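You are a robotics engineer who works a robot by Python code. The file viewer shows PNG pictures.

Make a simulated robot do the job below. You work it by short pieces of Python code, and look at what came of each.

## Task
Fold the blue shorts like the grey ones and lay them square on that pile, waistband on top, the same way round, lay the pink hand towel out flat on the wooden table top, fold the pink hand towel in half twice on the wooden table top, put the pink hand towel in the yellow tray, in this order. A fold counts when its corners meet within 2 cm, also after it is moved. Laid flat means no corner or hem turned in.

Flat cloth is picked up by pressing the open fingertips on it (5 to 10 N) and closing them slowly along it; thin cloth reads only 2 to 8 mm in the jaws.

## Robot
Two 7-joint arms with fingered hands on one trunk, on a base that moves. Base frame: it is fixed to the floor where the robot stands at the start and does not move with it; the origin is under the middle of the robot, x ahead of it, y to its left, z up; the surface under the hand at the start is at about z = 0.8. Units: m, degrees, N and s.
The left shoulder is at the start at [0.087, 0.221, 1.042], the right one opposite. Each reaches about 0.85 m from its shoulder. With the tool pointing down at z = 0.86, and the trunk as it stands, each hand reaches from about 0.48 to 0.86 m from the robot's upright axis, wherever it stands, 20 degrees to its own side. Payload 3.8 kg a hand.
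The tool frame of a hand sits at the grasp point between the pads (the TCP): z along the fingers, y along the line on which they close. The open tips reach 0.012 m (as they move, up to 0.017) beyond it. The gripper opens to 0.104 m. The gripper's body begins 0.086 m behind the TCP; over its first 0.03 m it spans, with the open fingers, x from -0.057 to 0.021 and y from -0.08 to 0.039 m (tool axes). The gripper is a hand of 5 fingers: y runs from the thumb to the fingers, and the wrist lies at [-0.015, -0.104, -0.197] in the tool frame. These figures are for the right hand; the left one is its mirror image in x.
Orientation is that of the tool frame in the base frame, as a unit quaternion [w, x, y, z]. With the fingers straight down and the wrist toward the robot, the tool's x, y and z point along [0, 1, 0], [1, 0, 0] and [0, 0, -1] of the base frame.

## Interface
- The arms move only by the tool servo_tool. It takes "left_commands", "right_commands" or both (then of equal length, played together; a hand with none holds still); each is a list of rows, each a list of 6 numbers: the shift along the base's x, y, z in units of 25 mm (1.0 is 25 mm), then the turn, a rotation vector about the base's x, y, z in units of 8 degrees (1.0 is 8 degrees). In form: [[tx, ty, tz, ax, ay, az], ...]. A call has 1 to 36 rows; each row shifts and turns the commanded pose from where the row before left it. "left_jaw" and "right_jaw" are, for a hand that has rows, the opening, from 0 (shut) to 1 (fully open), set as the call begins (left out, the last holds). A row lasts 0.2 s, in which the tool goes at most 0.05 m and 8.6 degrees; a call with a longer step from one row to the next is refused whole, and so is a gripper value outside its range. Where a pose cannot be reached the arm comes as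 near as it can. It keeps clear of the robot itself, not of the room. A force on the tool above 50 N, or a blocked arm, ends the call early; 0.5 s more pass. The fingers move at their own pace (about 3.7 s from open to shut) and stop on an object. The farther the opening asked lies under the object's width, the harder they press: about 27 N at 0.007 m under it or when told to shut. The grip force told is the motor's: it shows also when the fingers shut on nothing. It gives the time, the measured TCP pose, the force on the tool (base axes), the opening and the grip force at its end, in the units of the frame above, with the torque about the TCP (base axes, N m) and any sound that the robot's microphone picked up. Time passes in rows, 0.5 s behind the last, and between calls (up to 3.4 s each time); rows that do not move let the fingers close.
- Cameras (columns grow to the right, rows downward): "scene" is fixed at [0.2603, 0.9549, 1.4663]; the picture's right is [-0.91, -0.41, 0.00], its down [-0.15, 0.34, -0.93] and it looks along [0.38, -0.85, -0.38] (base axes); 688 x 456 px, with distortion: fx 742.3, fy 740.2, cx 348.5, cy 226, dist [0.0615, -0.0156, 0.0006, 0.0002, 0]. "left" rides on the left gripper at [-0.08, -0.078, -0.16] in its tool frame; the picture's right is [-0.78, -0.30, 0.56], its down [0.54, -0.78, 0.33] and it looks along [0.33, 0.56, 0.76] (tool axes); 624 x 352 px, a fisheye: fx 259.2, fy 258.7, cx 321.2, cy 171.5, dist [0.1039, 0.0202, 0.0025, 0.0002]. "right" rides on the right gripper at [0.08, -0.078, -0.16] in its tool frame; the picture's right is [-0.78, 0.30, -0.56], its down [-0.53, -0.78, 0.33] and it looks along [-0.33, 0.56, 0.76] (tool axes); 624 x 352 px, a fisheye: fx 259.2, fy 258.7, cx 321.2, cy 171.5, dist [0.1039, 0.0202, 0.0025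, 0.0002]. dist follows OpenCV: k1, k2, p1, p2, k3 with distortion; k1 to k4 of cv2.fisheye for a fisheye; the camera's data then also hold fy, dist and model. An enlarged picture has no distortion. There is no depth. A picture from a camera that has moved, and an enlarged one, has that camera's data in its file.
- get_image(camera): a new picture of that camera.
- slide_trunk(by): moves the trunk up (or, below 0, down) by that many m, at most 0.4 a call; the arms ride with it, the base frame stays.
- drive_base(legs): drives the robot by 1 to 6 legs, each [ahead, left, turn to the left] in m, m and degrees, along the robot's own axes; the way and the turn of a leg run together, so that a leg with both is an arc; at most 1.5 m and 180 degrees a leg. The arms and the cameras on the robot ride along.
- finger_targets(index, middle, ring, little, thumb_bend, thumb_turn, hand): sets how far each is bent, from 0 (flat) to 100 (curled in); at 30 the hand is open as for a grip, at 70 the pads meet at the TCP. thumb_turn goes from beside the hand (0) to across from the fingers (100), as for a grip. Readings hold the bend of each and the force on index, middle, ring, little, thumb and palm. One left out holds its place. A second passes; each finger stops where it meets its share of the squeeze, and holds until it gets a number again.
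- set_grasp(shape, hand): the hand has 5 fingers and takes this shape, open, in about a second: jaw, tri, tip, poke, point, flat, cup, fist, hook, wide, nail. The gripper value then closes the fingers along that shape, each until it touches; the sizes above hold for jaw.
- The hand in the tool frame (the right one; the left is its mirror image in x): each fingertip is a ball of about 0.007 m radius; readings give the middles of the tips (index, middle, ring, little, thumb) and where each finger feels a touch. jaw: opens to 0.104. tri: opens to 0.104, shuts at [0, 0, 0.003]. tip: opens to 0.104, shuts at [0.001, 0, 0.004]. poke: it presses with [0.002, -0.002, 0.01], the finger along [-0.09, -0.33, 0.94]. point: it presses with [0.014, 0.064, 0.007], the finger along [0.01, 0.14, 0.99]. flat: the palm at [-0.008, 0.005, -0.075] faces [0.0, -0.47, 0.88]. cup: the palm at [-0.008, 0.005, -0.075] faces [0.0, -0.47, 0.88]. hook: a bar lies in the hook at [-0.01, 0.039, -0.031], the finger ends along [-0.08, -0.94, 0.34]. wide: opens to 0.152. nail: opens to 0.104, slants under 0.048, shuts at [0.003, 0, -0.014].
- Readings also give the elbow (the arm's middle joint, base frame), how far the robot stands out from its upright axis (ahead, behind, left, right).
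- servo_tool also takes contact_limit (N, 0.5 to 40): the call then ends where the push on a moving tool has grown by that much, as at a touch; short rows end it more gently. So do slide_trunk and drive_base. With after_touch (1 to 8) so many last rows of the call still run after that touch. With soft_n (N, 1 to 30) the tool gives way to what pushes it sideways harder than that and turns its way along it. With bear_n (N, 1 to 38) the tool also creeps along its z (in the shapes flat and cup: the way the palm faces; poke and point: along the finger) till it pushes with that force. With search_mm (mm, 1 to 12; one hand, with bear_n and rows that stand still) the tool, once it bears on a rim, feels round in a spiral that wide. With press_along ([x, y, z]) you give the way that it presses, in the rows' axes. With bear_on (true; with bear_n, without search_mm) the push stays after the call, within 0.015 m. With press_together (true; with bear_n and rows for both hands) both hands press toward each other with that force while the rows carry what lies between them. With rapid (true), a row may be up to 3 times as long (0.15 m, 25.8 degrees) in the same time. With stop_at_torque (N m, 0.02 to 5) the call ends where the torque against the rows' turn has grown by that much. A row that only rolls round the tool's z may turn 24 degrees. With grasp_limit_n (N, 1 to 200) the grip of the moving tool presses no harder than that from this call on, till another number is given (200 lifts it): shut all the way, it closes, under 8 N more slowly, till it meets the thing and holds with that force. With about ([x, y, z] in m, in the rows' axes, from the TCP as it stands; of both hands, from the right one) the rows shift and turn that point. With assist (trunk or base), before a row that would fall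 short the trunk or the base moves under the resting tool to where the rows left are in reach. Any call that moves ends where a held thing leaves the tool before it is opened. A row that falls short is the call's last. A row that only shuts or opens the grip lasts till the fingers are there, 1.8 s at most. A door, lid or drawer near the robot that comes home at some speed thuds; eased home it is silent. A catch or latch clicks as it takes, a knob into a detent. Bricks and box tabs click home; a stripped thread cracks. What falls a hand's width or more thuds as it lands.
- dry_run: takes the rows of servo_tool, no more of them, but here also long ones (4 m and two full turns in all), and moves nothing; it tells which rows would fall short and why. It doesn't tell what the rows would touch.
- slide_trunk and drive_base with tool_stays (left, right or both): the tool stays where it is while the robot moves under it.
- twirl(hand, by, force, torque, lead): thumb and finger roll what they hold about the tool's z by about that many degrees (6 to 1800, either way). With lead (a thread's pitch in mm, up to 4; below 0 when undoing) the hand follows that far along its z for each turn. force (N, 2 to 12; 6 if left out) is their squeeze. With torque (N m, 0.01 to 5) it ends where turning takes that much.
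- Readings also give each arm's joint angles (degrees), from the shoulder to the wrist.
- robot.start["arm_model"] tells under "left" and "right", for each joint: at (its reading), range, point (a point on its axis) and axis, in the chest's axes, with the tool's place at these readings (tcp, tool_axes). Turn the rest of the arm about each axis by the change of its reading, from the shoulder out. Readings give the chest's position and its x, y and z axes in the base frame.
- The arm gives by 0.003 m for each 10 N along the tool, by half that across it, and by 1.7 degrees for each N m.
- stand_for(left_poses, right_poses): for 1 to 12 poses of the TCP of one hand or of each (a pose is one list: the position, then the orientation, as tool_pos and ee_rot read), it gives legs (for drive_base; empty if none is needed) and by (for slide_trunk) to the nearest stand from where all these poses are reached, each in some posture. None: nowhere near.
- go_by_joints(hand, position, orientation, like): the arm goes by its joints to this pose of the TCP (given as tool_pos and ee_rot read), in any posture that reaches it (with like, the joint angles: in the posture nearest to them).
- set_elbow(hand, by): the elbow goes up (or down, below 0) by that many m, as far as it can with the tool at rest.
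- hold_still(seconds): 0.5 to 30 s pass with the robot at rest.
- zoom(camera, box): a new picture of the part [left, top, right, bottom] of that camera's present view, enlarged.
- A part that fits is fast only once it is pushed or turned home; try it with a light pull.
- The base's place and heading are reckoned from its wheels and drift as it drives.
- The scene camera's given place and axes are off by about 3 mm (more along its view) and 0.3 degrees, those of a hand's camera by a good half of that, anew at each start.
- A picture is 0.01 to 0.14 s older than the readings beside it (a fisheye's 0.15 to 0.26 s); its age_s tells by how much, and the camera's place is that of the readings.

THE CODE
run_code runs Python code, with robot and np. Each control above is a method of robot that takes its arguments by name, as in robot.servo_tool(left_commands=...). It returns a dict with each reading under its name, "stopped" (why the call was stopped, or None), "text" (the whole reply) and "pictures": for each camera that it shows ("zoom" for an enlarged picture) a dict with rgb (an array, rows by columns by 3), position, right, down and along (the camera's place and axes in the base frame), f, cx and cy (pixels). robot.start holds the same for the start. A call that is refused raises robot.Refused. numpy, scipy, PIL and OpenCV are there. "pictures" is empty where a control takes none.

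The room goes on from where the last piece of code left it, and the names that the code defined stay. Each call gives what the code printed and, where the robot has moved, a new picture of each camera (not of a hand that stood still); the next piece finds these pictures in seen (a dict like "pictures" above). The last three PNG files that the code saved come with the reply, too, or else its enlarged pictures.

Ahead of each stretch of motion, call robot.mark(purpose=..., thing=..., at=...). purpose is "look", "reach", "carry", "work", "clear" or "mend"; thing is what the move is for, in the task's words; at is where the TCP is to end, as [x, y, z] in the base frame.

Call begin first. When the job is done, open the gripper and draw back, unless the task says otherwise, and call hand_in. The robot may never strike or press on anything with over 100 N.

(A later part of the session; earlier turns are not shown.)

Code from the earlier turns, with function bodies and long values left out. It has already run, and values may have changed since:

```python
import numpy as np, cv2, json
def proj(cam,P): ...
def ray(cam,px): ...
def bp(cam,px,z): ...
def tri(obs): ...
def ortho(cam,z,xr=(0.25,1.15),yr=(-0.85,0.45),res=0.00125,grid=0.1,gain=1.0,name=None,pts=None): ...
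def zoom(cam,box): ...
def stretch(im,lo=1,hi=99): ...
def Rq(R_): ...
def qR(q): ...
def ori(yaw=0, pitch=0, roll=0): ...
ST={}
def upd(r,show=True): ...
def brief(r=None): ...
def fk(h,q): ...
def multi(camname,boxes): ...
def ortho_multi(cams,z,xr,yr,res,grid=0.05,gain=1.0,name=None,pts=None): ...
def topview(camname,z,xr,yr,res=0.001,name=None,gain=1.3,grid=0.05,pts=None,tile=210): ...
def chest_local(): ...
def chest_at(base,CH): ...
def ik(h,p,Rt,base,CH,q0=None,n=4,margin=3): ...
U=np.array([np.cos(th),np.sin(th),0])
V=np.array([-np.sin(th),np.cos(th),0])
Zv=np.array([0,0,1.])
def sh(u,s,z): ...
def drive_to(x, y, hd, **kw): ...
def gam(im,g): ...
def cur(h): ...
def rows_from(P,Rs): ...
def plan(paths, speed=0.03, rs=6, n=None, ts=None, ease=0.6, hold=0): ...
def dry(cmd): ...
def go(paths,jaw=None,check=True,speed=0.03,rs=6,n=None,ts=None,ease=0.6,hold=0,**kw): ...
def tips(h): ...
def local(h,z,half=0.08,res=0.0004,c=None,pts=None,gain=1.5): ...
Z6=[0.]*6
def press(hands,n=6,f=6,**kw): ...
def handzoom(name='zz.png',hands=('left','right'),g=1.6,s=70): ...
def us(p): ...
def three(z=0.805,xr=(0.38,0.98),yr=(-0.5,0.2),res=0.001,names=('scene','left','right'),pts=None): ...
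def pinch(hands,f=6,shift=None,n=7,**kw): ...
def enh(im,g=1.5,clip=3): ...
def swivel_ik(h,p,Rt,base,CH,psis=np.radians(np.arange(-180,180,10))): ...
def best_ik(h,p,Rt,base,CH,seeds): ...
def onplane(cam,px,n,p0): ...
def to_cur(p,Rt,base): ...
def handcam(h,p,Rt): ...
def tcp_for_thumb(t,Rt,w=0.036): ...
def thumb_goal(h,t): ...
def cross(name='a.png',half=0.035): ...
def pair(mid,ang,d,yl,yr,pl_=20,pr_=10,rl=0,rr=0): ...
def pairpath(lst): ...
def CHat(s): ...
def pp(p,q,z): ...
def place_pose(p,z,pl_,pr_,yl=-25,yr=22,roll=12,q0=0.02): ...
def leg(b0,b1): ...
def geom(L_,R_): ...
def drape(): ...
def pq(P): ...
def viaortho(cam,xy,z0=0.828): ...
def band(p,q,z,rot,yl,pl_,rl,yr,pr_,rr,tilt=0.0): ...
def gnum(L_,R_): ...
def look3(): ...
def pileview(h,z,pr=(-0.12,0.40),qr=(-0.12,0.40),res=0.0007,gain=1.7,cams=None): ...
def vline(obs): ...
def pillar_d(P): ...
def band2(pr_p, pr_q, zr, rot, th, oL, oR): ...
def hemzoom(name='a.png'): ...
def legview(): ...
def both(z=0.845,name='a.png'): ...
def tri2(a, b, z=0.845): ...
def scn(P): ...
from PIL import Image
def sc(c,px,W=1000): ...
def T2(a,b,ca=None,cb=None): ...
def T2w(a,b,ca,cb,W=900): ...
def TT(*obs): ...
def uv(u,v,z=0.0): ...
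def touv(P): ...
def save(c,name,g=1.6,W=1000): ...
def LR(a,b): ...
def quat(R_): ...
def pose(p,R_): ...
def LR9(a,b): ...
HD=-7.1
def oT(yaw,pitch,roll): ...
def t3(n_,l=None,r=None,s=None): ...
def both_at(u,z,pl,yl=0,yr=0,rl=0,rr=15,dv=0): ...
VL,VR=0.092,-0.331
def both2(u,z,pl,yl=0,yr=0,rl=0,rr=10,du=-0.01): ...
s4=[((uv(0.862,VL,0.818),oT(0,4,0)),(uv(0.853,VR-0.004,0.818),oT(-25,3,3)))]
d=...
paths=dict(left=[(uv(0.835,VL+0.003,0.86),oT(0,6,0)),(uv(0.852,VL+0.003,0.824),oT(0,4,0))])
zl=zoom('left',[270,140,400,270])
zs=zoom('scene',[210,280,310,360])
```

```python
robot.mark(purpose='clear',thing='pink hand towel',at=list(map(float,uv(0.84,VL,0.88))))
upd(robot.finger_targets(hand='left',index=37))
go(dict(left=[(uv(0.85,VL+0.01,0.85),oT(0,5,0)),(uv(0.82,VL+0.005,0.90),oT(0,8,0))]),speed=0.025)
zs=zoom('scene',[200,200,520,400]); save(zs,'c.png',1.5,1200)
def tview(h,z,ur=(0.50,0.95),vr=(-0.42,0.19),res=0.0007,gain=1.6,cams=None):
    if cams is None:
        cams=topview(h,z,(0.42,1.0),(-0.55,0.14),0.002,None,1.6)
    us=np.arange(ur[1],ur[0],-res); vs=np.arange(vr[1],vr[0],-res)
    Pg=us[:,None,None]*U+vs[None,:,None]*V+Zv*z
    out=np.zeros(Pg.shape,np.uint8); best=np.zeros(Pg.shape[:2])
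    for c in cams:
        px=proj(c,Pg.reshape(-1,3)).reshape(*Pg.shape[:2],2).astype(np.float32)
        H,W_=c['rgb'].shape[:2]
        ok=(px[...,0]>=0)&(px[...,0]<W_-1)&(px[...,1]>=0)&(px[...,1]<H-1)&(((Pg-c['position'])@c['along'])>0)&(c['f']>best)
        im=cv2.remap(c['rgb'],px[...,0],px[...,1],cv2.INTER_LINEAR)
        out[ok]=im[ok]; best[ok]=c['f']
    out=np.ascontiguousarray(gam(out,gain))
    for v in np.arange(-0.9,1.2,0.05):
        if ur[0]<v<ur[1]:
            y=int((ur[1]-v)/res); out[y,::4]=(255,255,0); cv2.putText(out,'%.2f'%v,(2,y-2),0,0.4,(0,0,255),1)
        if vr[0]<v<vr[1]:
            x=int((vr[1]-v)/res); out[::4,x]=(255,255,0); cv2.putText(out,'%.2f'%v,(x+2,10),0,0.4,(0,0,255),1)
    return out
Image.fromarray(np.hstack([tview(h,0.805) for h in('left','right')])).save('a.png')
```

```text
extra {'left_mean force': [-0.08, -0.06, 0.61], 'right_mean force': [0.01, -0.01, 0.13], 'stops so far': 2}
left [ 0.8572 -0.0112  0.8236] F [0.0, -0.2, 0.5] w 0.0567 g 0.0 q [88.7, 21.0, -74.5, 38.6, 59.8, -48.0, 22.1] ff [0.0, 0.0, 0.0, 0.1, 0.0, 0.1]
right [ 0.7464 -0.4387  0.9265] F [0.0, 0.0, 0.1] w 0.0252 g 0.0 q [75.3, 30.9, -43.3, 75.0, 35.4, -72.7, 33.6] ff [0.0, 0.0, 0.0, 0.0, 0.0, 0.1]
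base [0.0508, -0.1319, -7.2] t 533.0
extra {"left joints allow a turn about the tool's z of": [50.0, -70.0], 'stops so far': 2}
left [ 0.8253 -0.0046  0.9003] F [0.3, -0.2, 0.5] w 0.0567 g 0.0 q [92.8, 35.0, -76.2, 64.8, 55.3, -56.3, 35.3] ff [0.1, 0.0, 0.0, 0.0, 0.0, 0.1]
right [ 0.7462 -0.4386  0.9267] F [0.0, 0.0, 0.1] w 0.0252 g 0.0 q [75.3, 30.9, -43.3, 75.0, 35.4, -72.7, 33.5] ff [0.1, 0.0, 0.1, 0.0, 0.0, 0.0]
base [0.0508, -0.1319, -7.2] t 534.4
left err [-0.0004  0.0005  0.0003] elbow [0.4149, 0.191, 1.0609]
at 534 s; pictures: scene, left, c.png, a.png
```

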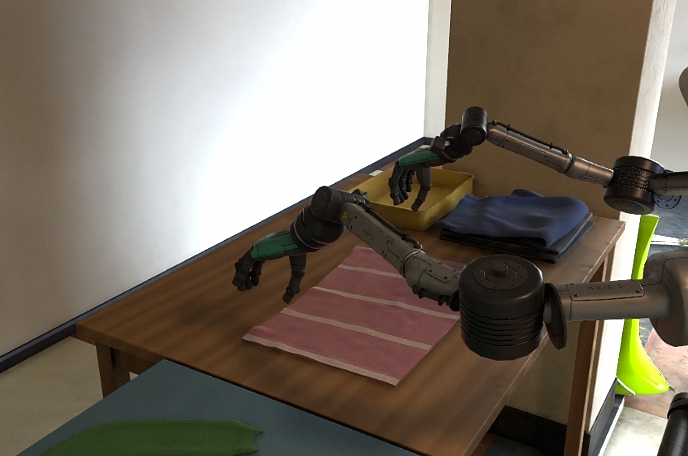

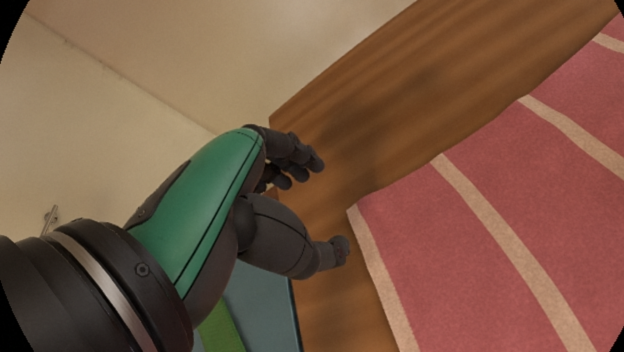

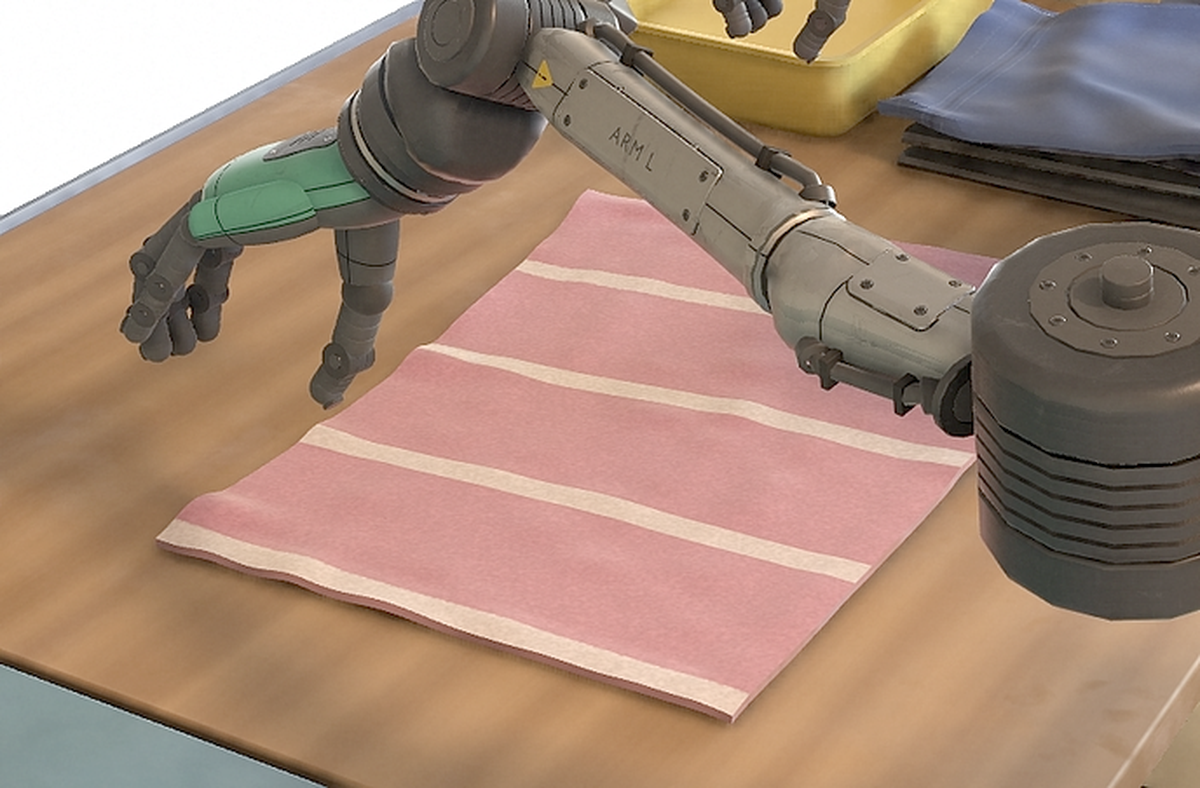

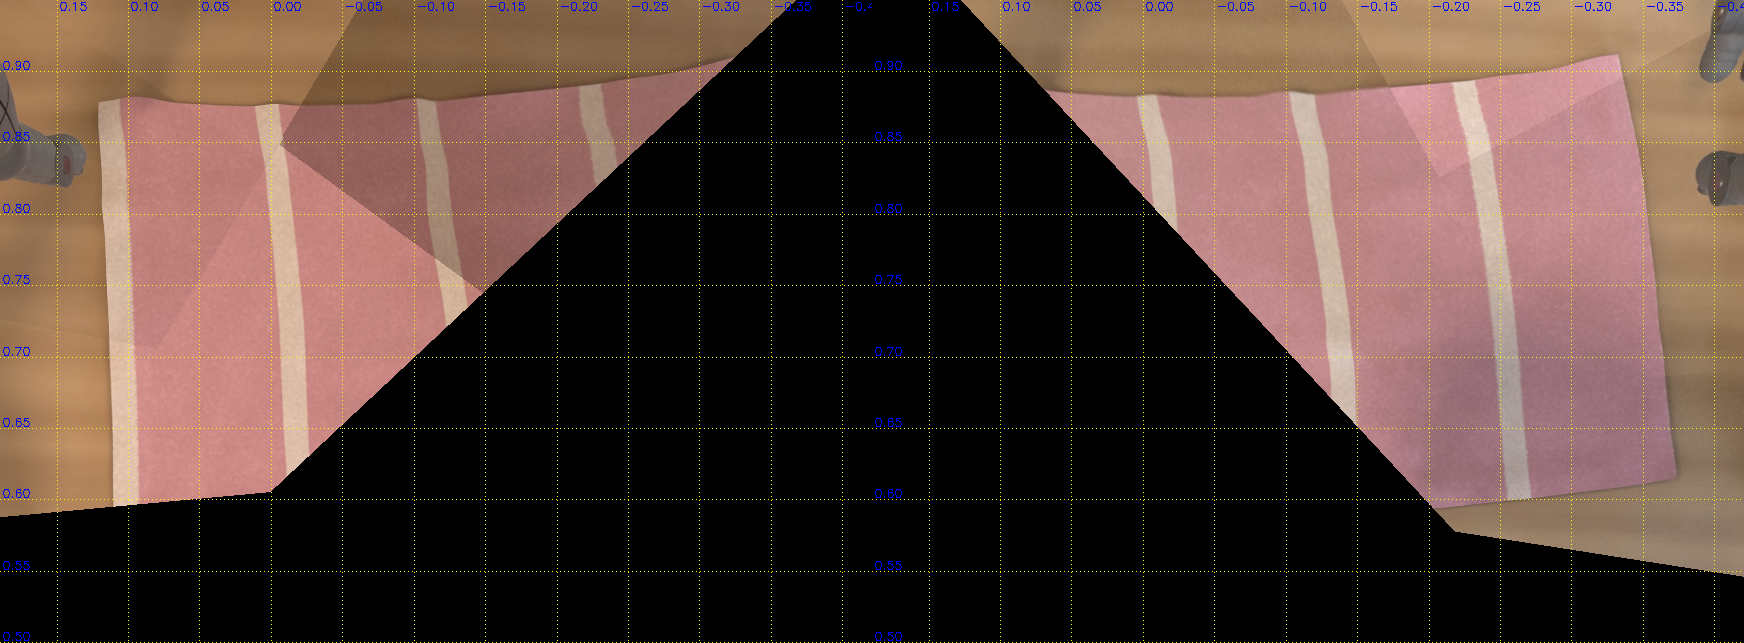

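```python
FL=np.array([0.879,0.121]); FR=np.array([0.911,-0.332])
def far_poses(zl_,zr_,bite=0.038,side=0.02,half=0.027):
    out=[]
    for C,yaw,sg,z in((FL,1,-1,zl_),(FR,9,1,zr_)):
        a=np.radians(yaw); f=np.array([np.cos(a),np.sin(a)]); l=np.array([-np.sin(a),np.cos(a)])
        c=C-f*(bite-half)+l*sg*side
        out.append((uv(c[0],c[1],z),oT(yaw,-3,0)))
    return tuple(out)
robot.mark(purpose='reach',thing='pink hand towel (far corners)',at=list(map(float,far_poses(0.815,0.815)[0][0])))
b=uv(0.145,-0.12); drive_to(b[0],b[1],HD)
hv=far_poses(0.845,0.845)
d=robot.dry_run(**plan(pairpath([hv,far_poses(0.806,0.806)]),speed=0.02)); print(d['text'][:200])
if 'every row is in reach' in d['text']:
    go(pairpath([hv]),speed=0.02,jaw=dict(left=0.4,right=0.4),hold=2)
    Image.fromarray(np.hstack([tview('left',0.805,(0.80,0.95),(0.0,0.17),0.00025),tview('right',0.805,(0.80,0.95),(-0.39,-0.22),0.00025)])).save('a.png')
    print([tuple(touv(t))+(round(t[2],3),) for t in tips('left')]); print([tuple(touv(t))+(round(t[2],3),) for t in tips('right')])
```

```text
extra {'stops so far': 2}
left [ 0.9035 -0.0082  0.9013] F [-0.2, 0.2, 0.5] w 0.0567 g 0.0 q [92.7, 34.9, -76.2, 64.6, 55.4, -56.1, 35.2] ff [0.0, 0.1, 0.0, 0.1, 0.0, 0.0]
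right [ 0.8248 -0.4423  0.928 ] F [-0.4, 0.2, 0.1] w 0.0252 g 0.1 q [75.3, 30.9, -43.3, 75.0, 35.4, -72.7, 33.5] ff [0.1, 0.1, 0.1, 0.1, 0.0, 0.1]
base [0.1253, -0.1338, -7.0] t 536.0
every row is in reach
left fingertips at the last pose, as now bent (base frame): [[0.924, -0.019, 0.798], [0.927, -0.002, 0.798], [0.93, 0.015, 0.802], [0.932, 0.03, 0.818], [0.854, -0.005, 0.803]]
r
extra {'left_mean force': [-0.02, 0.0, 0.01], 'right_mean force': [0.15, 0.08, 0.02], "left joints allow a turn about the tool's z of": [50.0, -60.0], "right joints allow a turn about the tool's z of": [50.0, -20.0], 'stops so far': 2}
left [ 0.8754 -0.0073  0.8436] F [-0.3, 0.1, 0.3] w 0.0426 g 0.0 q [89.5, 32.7, -76.0, 60.9, 60.5, -61.6, 31.8] ff [0.1, 0.0, 0.0, 0.0, 0.0, 0.0]
right [ 0.8527 -0.4226  0.8435] F [0.0, 0.1, 0.2] w 0.0393 g 0.0 q [80.7, 17.9, -45.5, 44.9, 45.3, -65.5, 6.8] ff [0.0, 0.0, 0.0, 0.0, 0.0, 0.0]
base [0.1256, -0.1338, -7.0] t 537.7
left err [ 0.0012 -0.     -0.0014] elbow [0.495, 0.1761, 1.0459]
right err [ 0.0014 -0.0002 -0.0015] elbow [0.432, -0.4659, 1.0108]
[(np.float64(0.897), np.float64(0.096), np.float64(0.838)), (np.float64(0.897), np.float64(0.113), np.float64(0.838)), (np.float64(0.897), np.float64(0.129), np.float64(0.843)), (np.float64(0.9), np.float64(0.144), np.float64(0.854)), (np.float64(0.841), np.float64(0.101), np.float64(0.842))]
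[(np.float64(0.925), np.float64(-0.304), np.float64(0.838)), (np.float64(0.927), np.float64(-0.32), np.float64(0.839)), (np.float64(0.93), np.float64(-0.336), np.float64(0.841)), (np.float64(0.935), np.float64(-0.35), np.float64(0.853)), (np.float64(0.869), np.float64(-0.319), np.float64(0.842))]
at 538 s; pictures: scene, right, left, a.png
```

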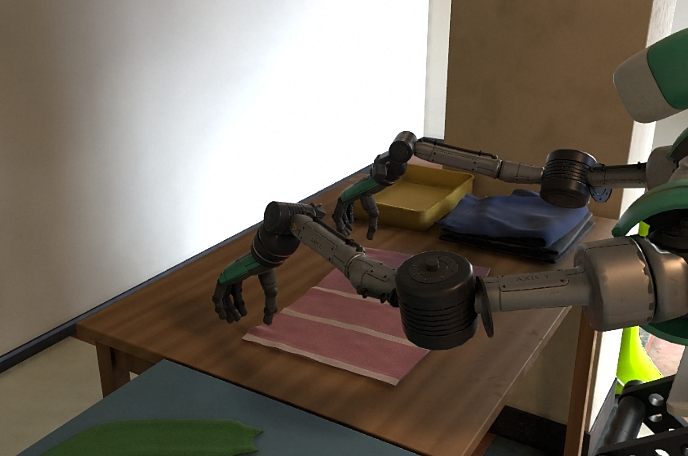

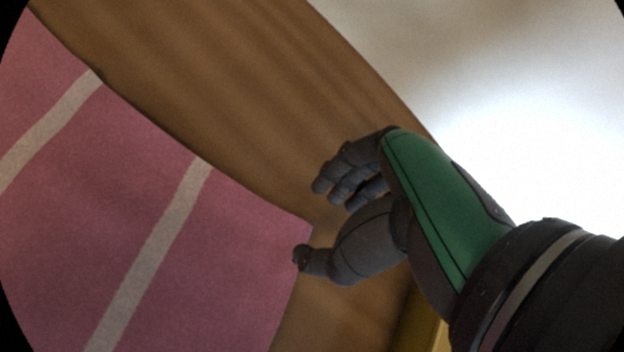

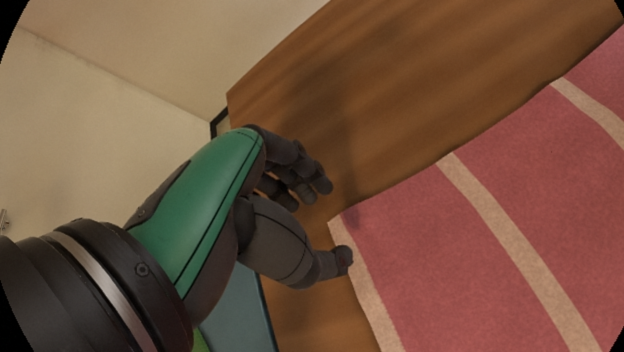

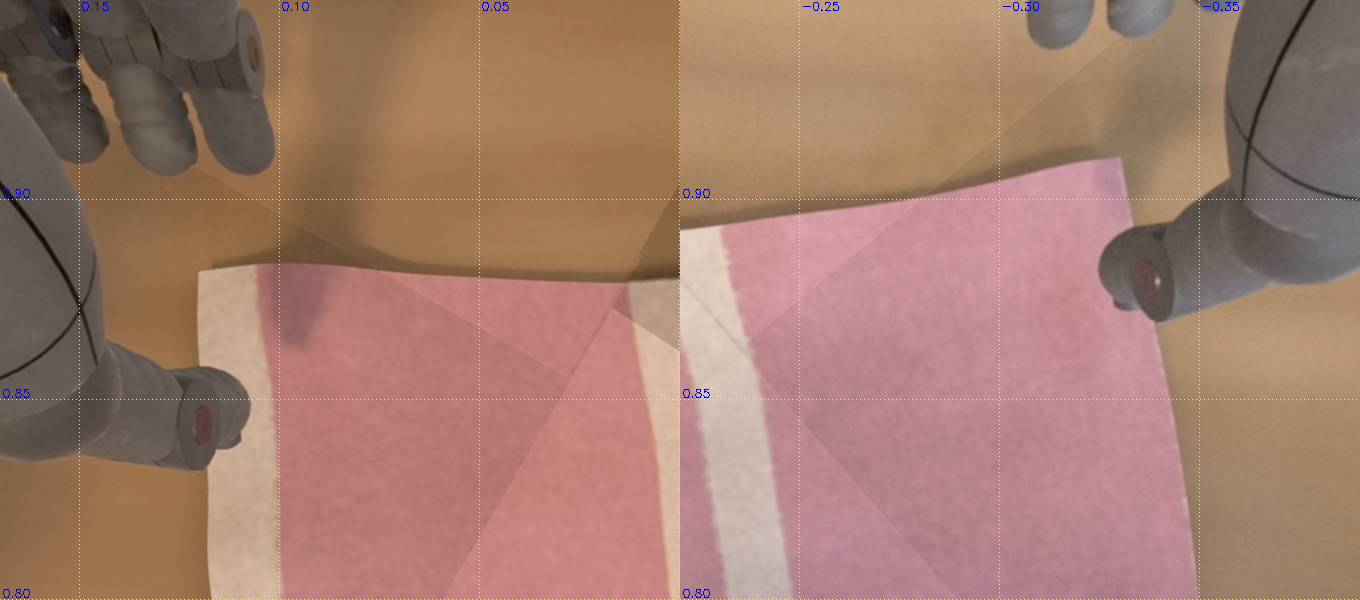

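```python
FL=np.array([0.882,0.120]); FR=np.array([0.908,-0.330])
go(pairpath([far_poses(0.8155,0.8155,bite=0.037,side=0.021)]),speed=0.012)
press(['left','right'],n=5,f=7)
def tp(h): return [tuple(map(float,touv(t)))+(round(float(t[2]),4),) for t in tips(h)]
for h in('left','right'): print(h,tp(h),ST[h+'_torque'],ST[h+'_finger forces'])
zl=zoom('left',[260,150,400,290]); save(zl,'a.png',W=700)
zr=zoom('right',[230,150,380,290]); save(zr,'b.png',W=700)
zs=zoom('scene',[215,290,295,355]); save(zs,'c.png',1.6,800)
```

```text
extra {"left joints allow a turn about the tool's z of": [40.0, -60.0], "right joints allow a turn about the tool's z of": [50.0, -20.0], 'stops so far': 2}
left [ 0.878  -0.0097  0.8154] F [-0.1, 0.0, 0.5] w 0.0426 g 0.1 q [87.1, 31.2, -76.3, 58.4, 59.2, -58.7, 31.8] ff [0.0, 0.1, 0.0, 0.0, 0.0, 0.0]
right [ 0.8499 -0.4187  0.8157] F [-0.2, 0.0, 0.1] w 0.0393 g 0.1 q [78.3, 17.5, -46.1, 44.7, 43.9, -63.3, 7.5] ff [0.0, 0.0, 0.0, 0.1, 0.1, 0.0]
base [0.1256, -0.1338, -7.0] t 538.9
left err [ 0.0001  0.0001 -0.0001] elbow [0.4951, 0.1691, 1.0341]
right err [0.0003 0.0003 0.0002] elbow [0.429, -0.4641, 0.9991]
extra {'left_mean force': [0.48, 0.52, 4.31], 'left_touch': [[-0.0101, 0.0283, 0.0119], None, None, None, None], 'right_mean force': [0.21, -0.62, 4.72], 'right_touch': [[0.0102, 0.029, 0.0119], None, None, None, None], "left joints allow a turn about the tool's z of": [40.0, -60.0], "right joints allow a turn about the tool's z of": [50.0, -20.0], 'stops so far': 2}
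left [ 0.8781 -0.0096  0.8124] F [0.2, 1.3, 7.3] w 0.042 g 0.2 q [86.6, 31.0, -76.2, 58.1, 58.8, -57.8, 32.0] ff [6.0, 0.0, 0.0, 0.1, 0.1, 0.0]
right [ 0.8495 -0.4189  0.8134] F [0.2, -0.7, 6.4] w 0.042 g 0.0 q [77.7, 17.7, -45.9, 45.0, 43.7, -62.4, 7.6] ff [5.3, 0.1, 0.0, 0.1, 0.1, 0.0]
base [0.1257, -0.1338, -7.0] t 540.5
left [(0.899, 0.093, 0.8064), (0.9, 0.111, 0.8074), (0.9, 0.127, 0.8115), (0.903, 0.142, 0.8227), (0.844, 0.099, 0.8106)] [-0.05, -0.13, 0.05] [6.0, 0.0, 0.0, 0.1, 0.1, 0.0]
right [(0.922, -0.301, 0.8078), (0.924, -0.317, 0.8088), (0.926, -0.333, 0.8112), (0.931, -0.347, 0.8236), (0.866, -0.315, 0.8117)] [0.04, -0.16, -0.03] [5.3, 0.1, 0.0, 0.1, 0.1, 0.0]
at 540 s; pictures: scene, right, left, a.png, b.png, c.png
```

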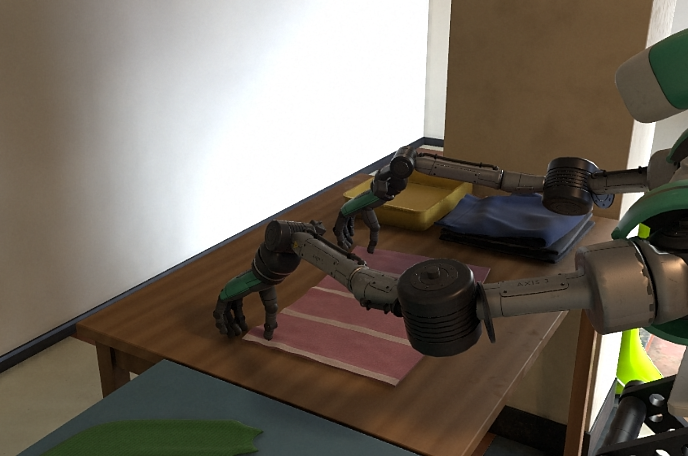

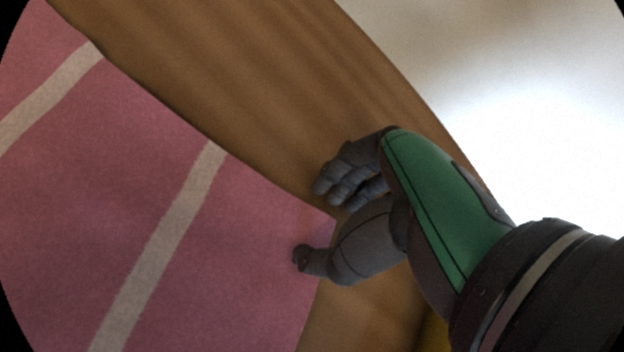

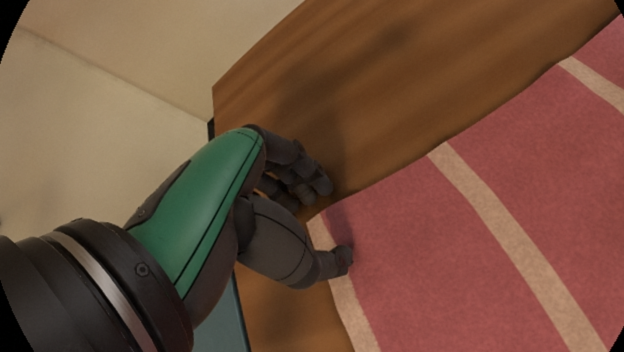

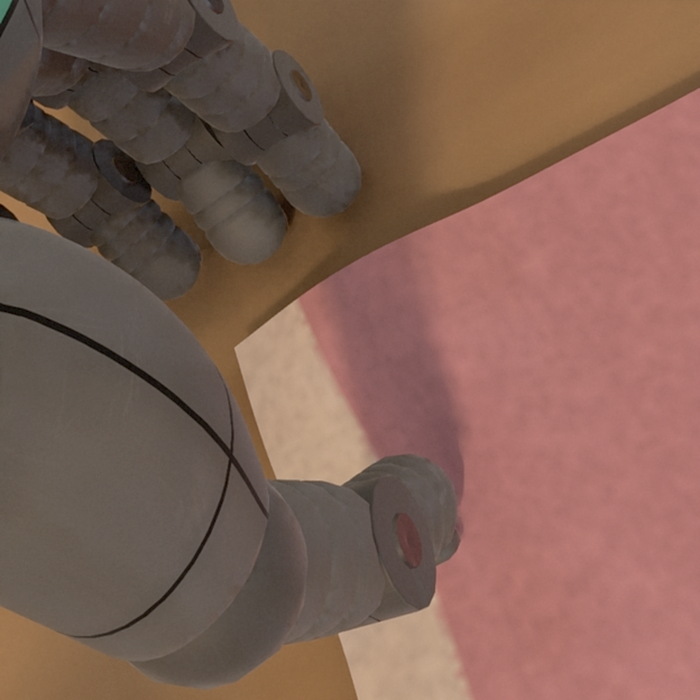

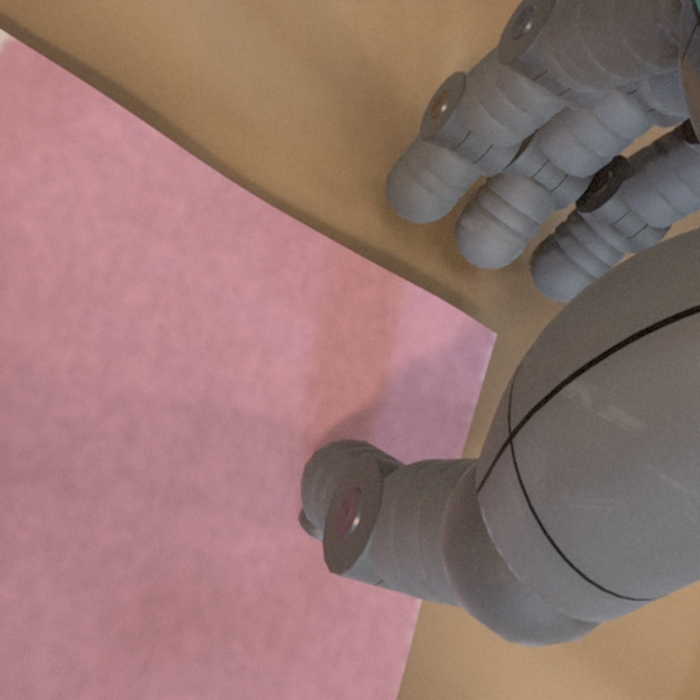

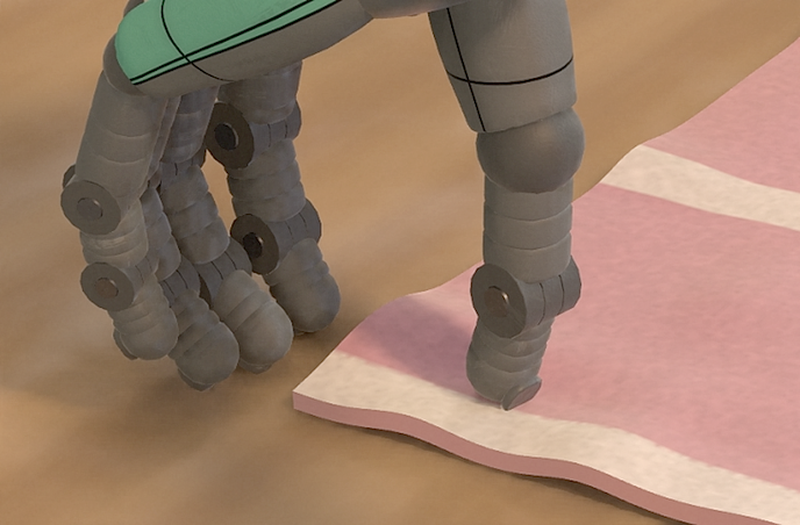

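```python
def tilt(hands,deg,f=7,n=2):
    cmd={}
    for h in hands:
        x=cur(h)[1][:,0]; cmd[h+'_commands']=[[0,0,0]+list(map(float,-x*deg/n/8))]*n+[Z6]*2
    return upd(robot.servo_tool(**cmd,bear_n=f))
tilt(['left','right'],1.5)
for h in('left','right'): print(h,tp(h),ST[h+'_torque'],ST[h+'_finger forces'])
ok=all(1<ST[h+'_finger forces'][0]<5.2 for h in('left','right'))
if ok:
    pinch(['left','right'],f=7,shift=dict(left=-0.011,right=-0.011),n=9)
    for h in('left','right'): print(h,tp(h))
    zl=zoom('left',[260,150,400,290]); save(zl,'a.png',W=700)
    zr=zoom('right',[230,150,380,290]); save(zr,'b.png',W=700)
    zs=zoom('scene',[215,290,295,355]); save(zs,'c.png',1.6,800)
```

```text
extra {'left_mean force': [-0.72, 0.88, 6.73], 'left_touch': [[-0.01, 0.0296, 0.0121], None, None, None, None], 'right_mean force': [0.03, -0.21, 7.0], 'right_touch': [[0.0099, 0.029, 0.0124], None, None, None, None], "left joints allow a turn about the tool's z of": [50.0, -60.0], "right joints allow a turn about the tool's z of": [60.0, -30.0], 'stops so far': 2}
left [ 0.8775 -0.0102  0.8118] F [-0.6, 0.7, 5.6] w 0.042 g 0.1 q [86.2, 32.1, -76.4, 60.2, 57.2, -57.1, 33.9] ff [0.3, 0.1, 0.0, 0.1, 0.0, 0.0]
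right [ 0.8487 -0.4183  0.813 ] F [0.1, -0.5, 6.8] w 0.0417 g 0.0 q [76.6, 18.6, -45.7, 47.4, 43.4, -62.0, 8.4] ff [2.2, 0.1, 0.0, 0.1, 0.0, 0.0]
base [0.1256, -0.1338, -7.0] t 541.8
left [(0.9, 0.093, 0.808), (0.899, 0.11, 0.8074), (0.9, 0.127, 0.8116), (0.902, 0.141, 0.823), (0.843, 0.098, 0.8094)] [0.0, 0.12, 0.0] [0.3, 0.1, 0.0, 0.1, 0.0, 0.0]
right [(0.921, -0.3, 0.8079), (0.923, -0.316, 0.8088), (0.926, -0.332, 0.8112), (0.93, -0.346, 0.8236), (0.866, -0.316, 0.8104)] [-0.03, 0.06, 0.01] [2.2, 0.1, 0.0, 0.1, 0.0, 0.0]
at 542 s; pictures: scene
```

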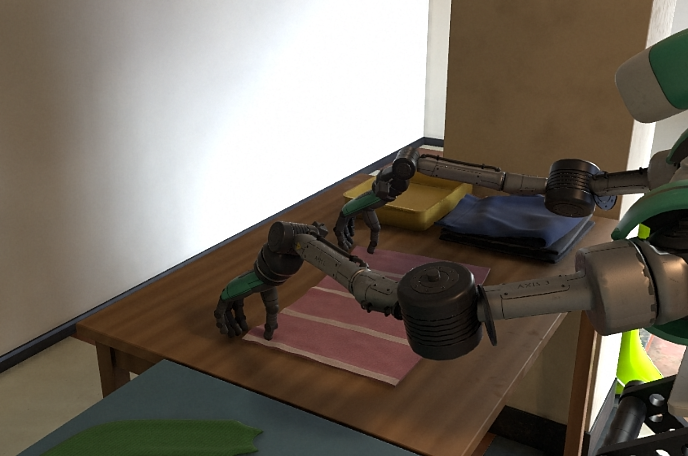

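```python
pinch(['left','right'],f=8,shift=dict(left=-0.011,right=-0.011),n=9)
for h in('left','right'): print(h,tp(h))
zl=zoom('left',[260,150,400,290]); save(zl,'a.png',W=700)
zr=zoom('right',[230,150,380,290]); save(zr,'b.png',W=700)
zs=zoom('scene',[215,290,295,355]); save(zs,'c.png',1.6,800)
```

```text
extra {"left joints allow a turn about the tool's z of": [50.0, -70.0], "right joints allow a turn about the tool's z of": [60.0, -30.0], 'stops so far': 2}
left [ 0.8672 -0.0087  0.8115] F [1.8, -0.4, 7.7] w 0.0 g 26.6 q [85.4, 34.5, -76.4, 64.8, 56.0, -57.8, 36.3] ff [0.0, 0.1, 0.0, 0.0, 0.0, 0.0]
right [ 0.8388 -0.4189  0.8131] F [1.9, 0.2, 7.4] w 0.0 g 27.3 q [74.3, 21.2, -45.5, 53.1, 43.0, -63.4, 10.6] ff [0.0, 0.0, 0.0, 0.0, 0.0, 0.0]
base [0.1256, -0.1338, -7.0] t 546.0
left [(0.862, 0.094, 0.8086), (0.861, 0.107, 0.8077), (0.859, 0.126, 0.8112), (0.862, 0.141, 0.8233), (0.847, 0.099, 0.8091)]
right [(0.883, -0.306, 0.8098), (0.886, -0.322, 0.8083), (0.888, -0.339, 0.8134), (0.893, -0.353, 0.8249), (0.871, -0.313, 0.81)]
at 546 s; pictures: scene, right, left, a.png, b.png, c.png
```

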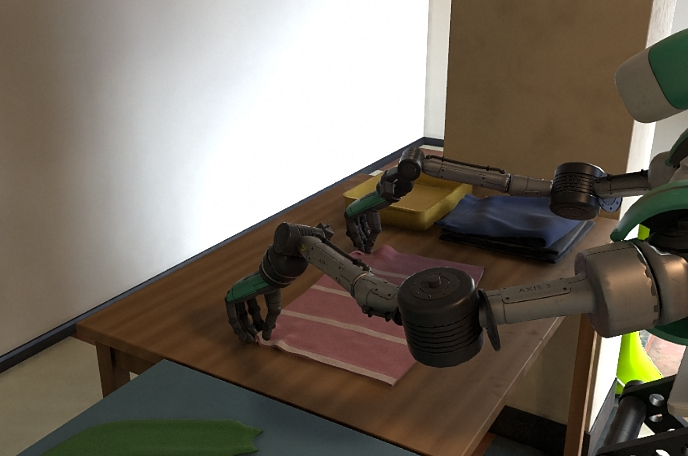

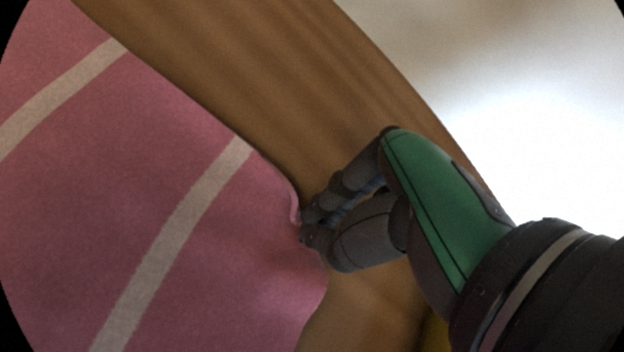

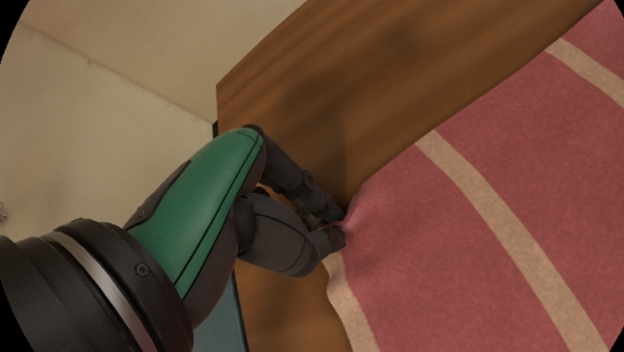

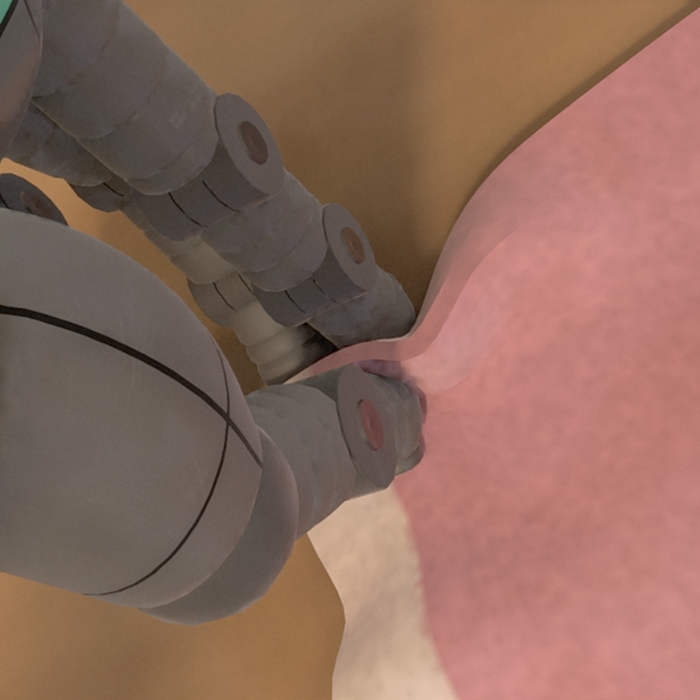

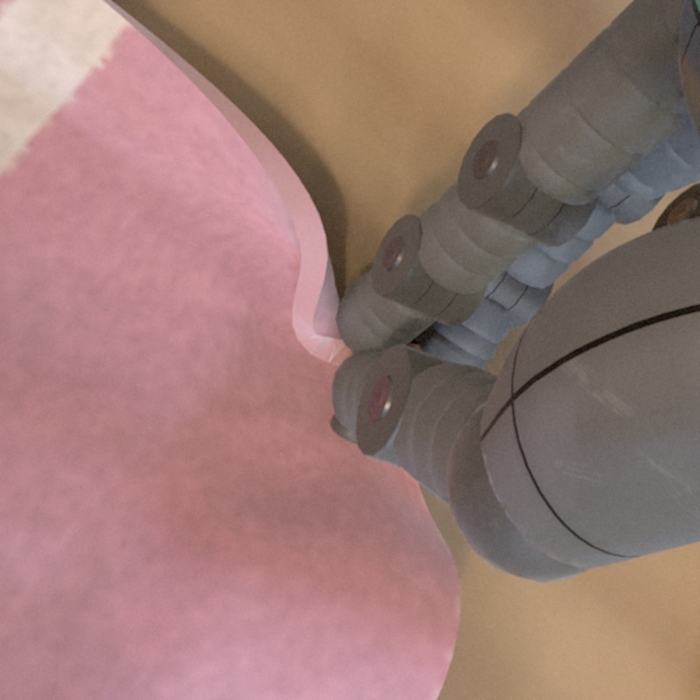

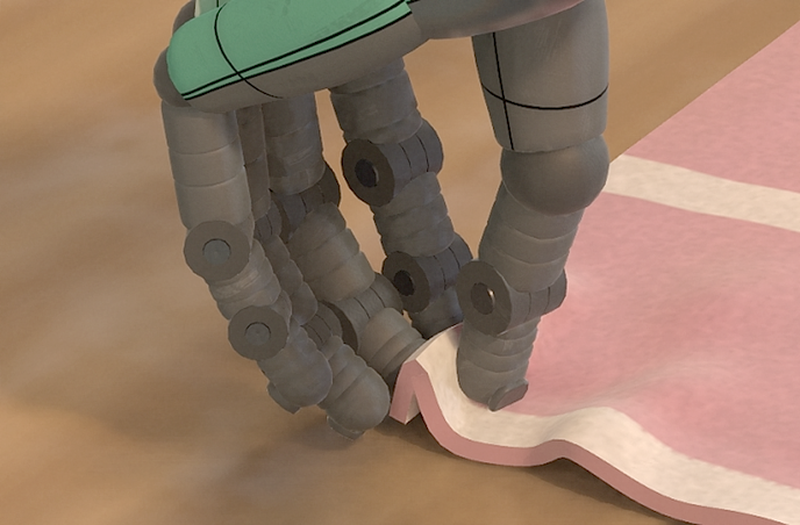

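```python
print(touv(cur('left')[0]),touv(cur('right')[0]))
def P2(ul,vl,ur,vr,z,pl,yl=2,yr=7): return (uv(ul,vl,z),oT(yl,pl,0)),(uv(ur,vr,z),oT(yr,pl,0))
f1=[P2(0.845,0.099,0.87,-0.316,0.845,3),P2(0.79,0.098,0.82,-0.328,0.90,9),P2(0.725,0.096,0.755,-0.336,0.925,14)]
f2=[P2(0.66,0.093,0.69,-0.345,0.885,16),P2(0.60,0.09,0.63,-0.352,0.835,16),P2(0.585,0.09,0.615,-0.352,0.822,16)]
d=robot.dry_run(**plan(pairpath(f1+f2),speed=0.02)); print(d['text'][:300])
robot.mark(purpose='work',thing='pink hand towel (first fold)',at=list(map(float,f2[-1][0][0])))
go(pairpath(f1),speed=0.016)
zs=zoom('scene',[240,190,520,400]); save(zs,'c.png',1.5,1000)
Image.fromarray(np.hstack([tview('left',0.805,(0.53,0.80),(-0.12,0.17),0.0004),tview('right',0.805,(0.53,0.80),(-0.42,-0.13),0.0004)])).save('a.png')
```

```text
[0.862 0.099] [ 0.884 -0.312]
left hand would fall short: row 20, 21 (row 20: joint 4 at its end (1 is at the shoulder); short by 0.004 m and 0.0 degrees; the last pose is in reach with the trunk moved by 0.05 m; with assist the robot looks for a place from which the rows are in reach)
left fingertips at the last pose, as now be
extra {"left joints allow a turn about the tool's z of": [210.0, -120.0], "right joints allow a turn about the tool's z of": [140.0, -190.0], 'stops so far': 2}
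left [0.7308 0.0056 0.9189] F [0.0, -0.5, 0.0] w 0.0 g 27.3 q [84.3, 64.3, -71.8, 119.9, 41.2, -68.5, 62.3] ff [0.0, 0.1, 0.1, 0.0, 0.0, 0.1]
right [ 0.7064 -0.4273  0.9184] F [-0.2, 0.7, -0.1] w 0.0 g 27.0 q [54.6, 51.4, -34.8, 112.5, 39.6, -70.7, 35.4] ff [0.1, 0.0, 0.1, 0.1, 0.0, 0.0]
base [0.1256, -0.1338, -7.0] t 549.4
left err [-0.0005 -0.0001 -0.0061] elbow [0.401, 0.3062, 1.0571]
right err [-0.0013 -0.0006 -0.0066] elbow [0.2929, -0.5981, 0.967]
at 550 s; pictures: scene, right, left, c.png, a.png
```

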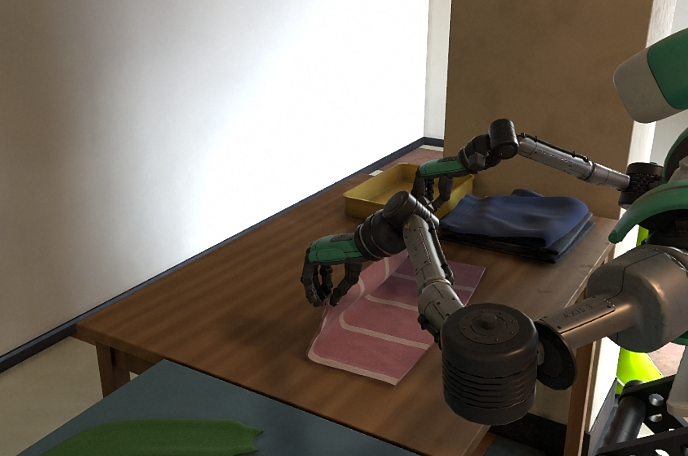

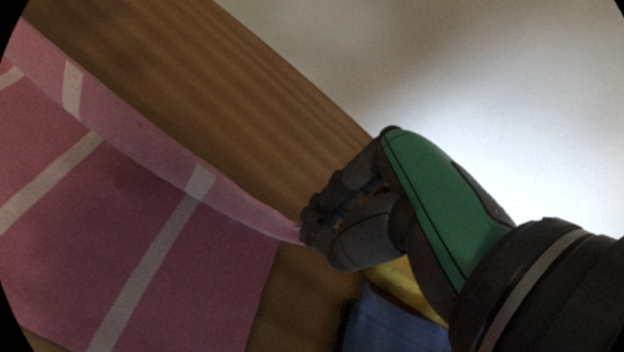

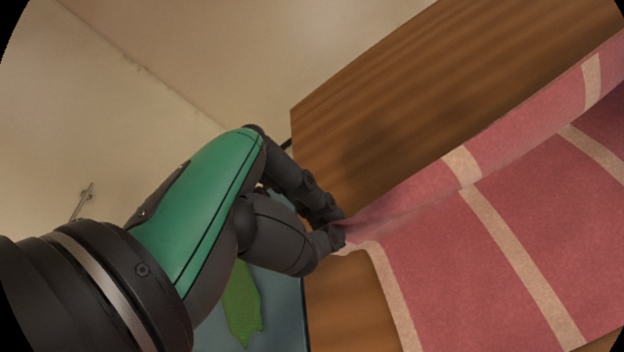

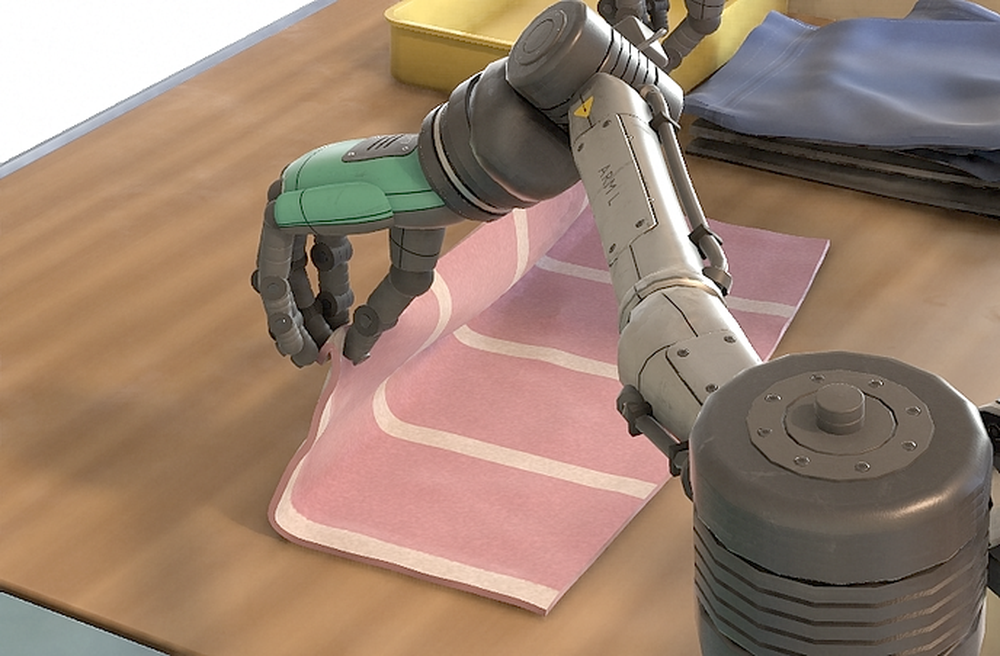

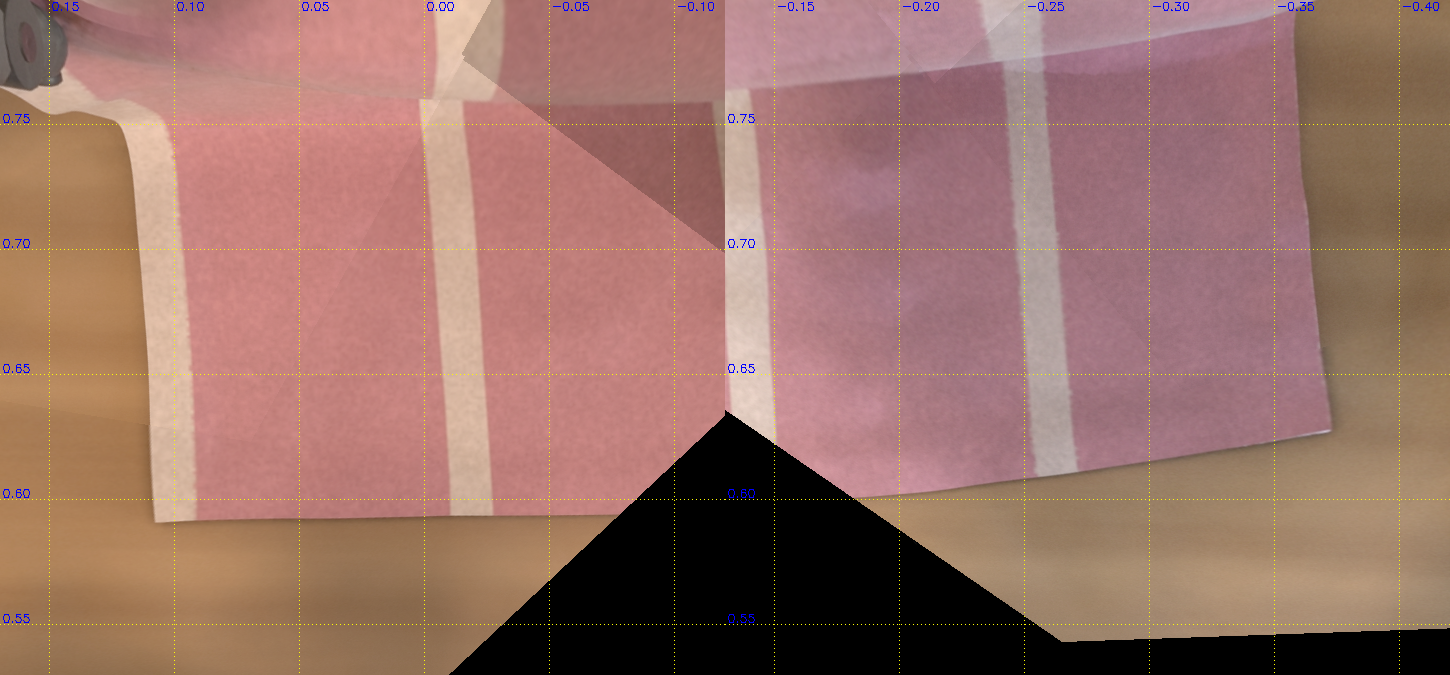

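```python
f2=[P2(0.675,0.091,0.705,-0.344,0.88,15),P2(0.63,0.088,0.662,-0.349,0.842,15),P2(0.611,0.087,0.643,-0.351,0.828,15)]
d=robot.dry_run(**plan(pairpath(f2),speed=0.014)); print(d['text'][:300])
if 'every row is in reach' in d['text']:
    go(pairpath(f2),speed=0.014)
    zs=zoom('scene',[310,290,430,400]); save(zs,'c.png',1.5,900)
    Image.fromarray(np.hstack([tview('left',0.808,(0.55,0.80),(-0.06,0.17),0.0003),tview('right',0.808,(0.55,0.80),(-0.42,-0.19),0.0003)])).save('a.png')
```

```text
every row is in reach
left fingertips at the last pose, as now bent (base frame): [[0.617, 0.005, 0.825], [0.619, 0.02, 0.824], [0.618, 0.039, 0.828], [0.618, 0.053, 0.84], [0.603, 0.012, 0.821]]
right fingertips at the last pose, as now bent (base frame): [[0.595, -0.422, 0.825], [0.597, -0.438, 0.
extra {"left joints allow a turn about the tool's z of": [250.0, -90.0], "right joints allow a turn about the tool's z of": [70.0, -220.0], 'stops so far': 2}
left [0.6172 0.0108 0.8284] F [0.3, -0.8, 0.5] w 0.0 g 27.4 q [69.7, 76.3, -80.8, 140.8, 15.8, -67.2, 82.1] ff [0.0, 0.0, 0.0, 0.1, 0.0, 0.0]
right [ 0.5949 -0.4283  0.828 ] F [-0.2, 1.2, 0.3] w 0.0 g 26.9 q [24.1, 72.9, -28.9, 133.1, 26.6, -54.7, 55.2] ff [0.1, 0.1, 0.0, 0.1, 0.1, 0.0]
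base [0.1256, -0.1338, -7.0] t 552.7
left err [ 0.0001 -0.      0.0004] elbow [0.342, 0.3391, 1.0471]
right err [ 0.0002 -0.0005  0.    ] elbow [0.182, -0.6419, 1.0028]
at 553 s; pictures: scene, right, left, c.png, a.png
```

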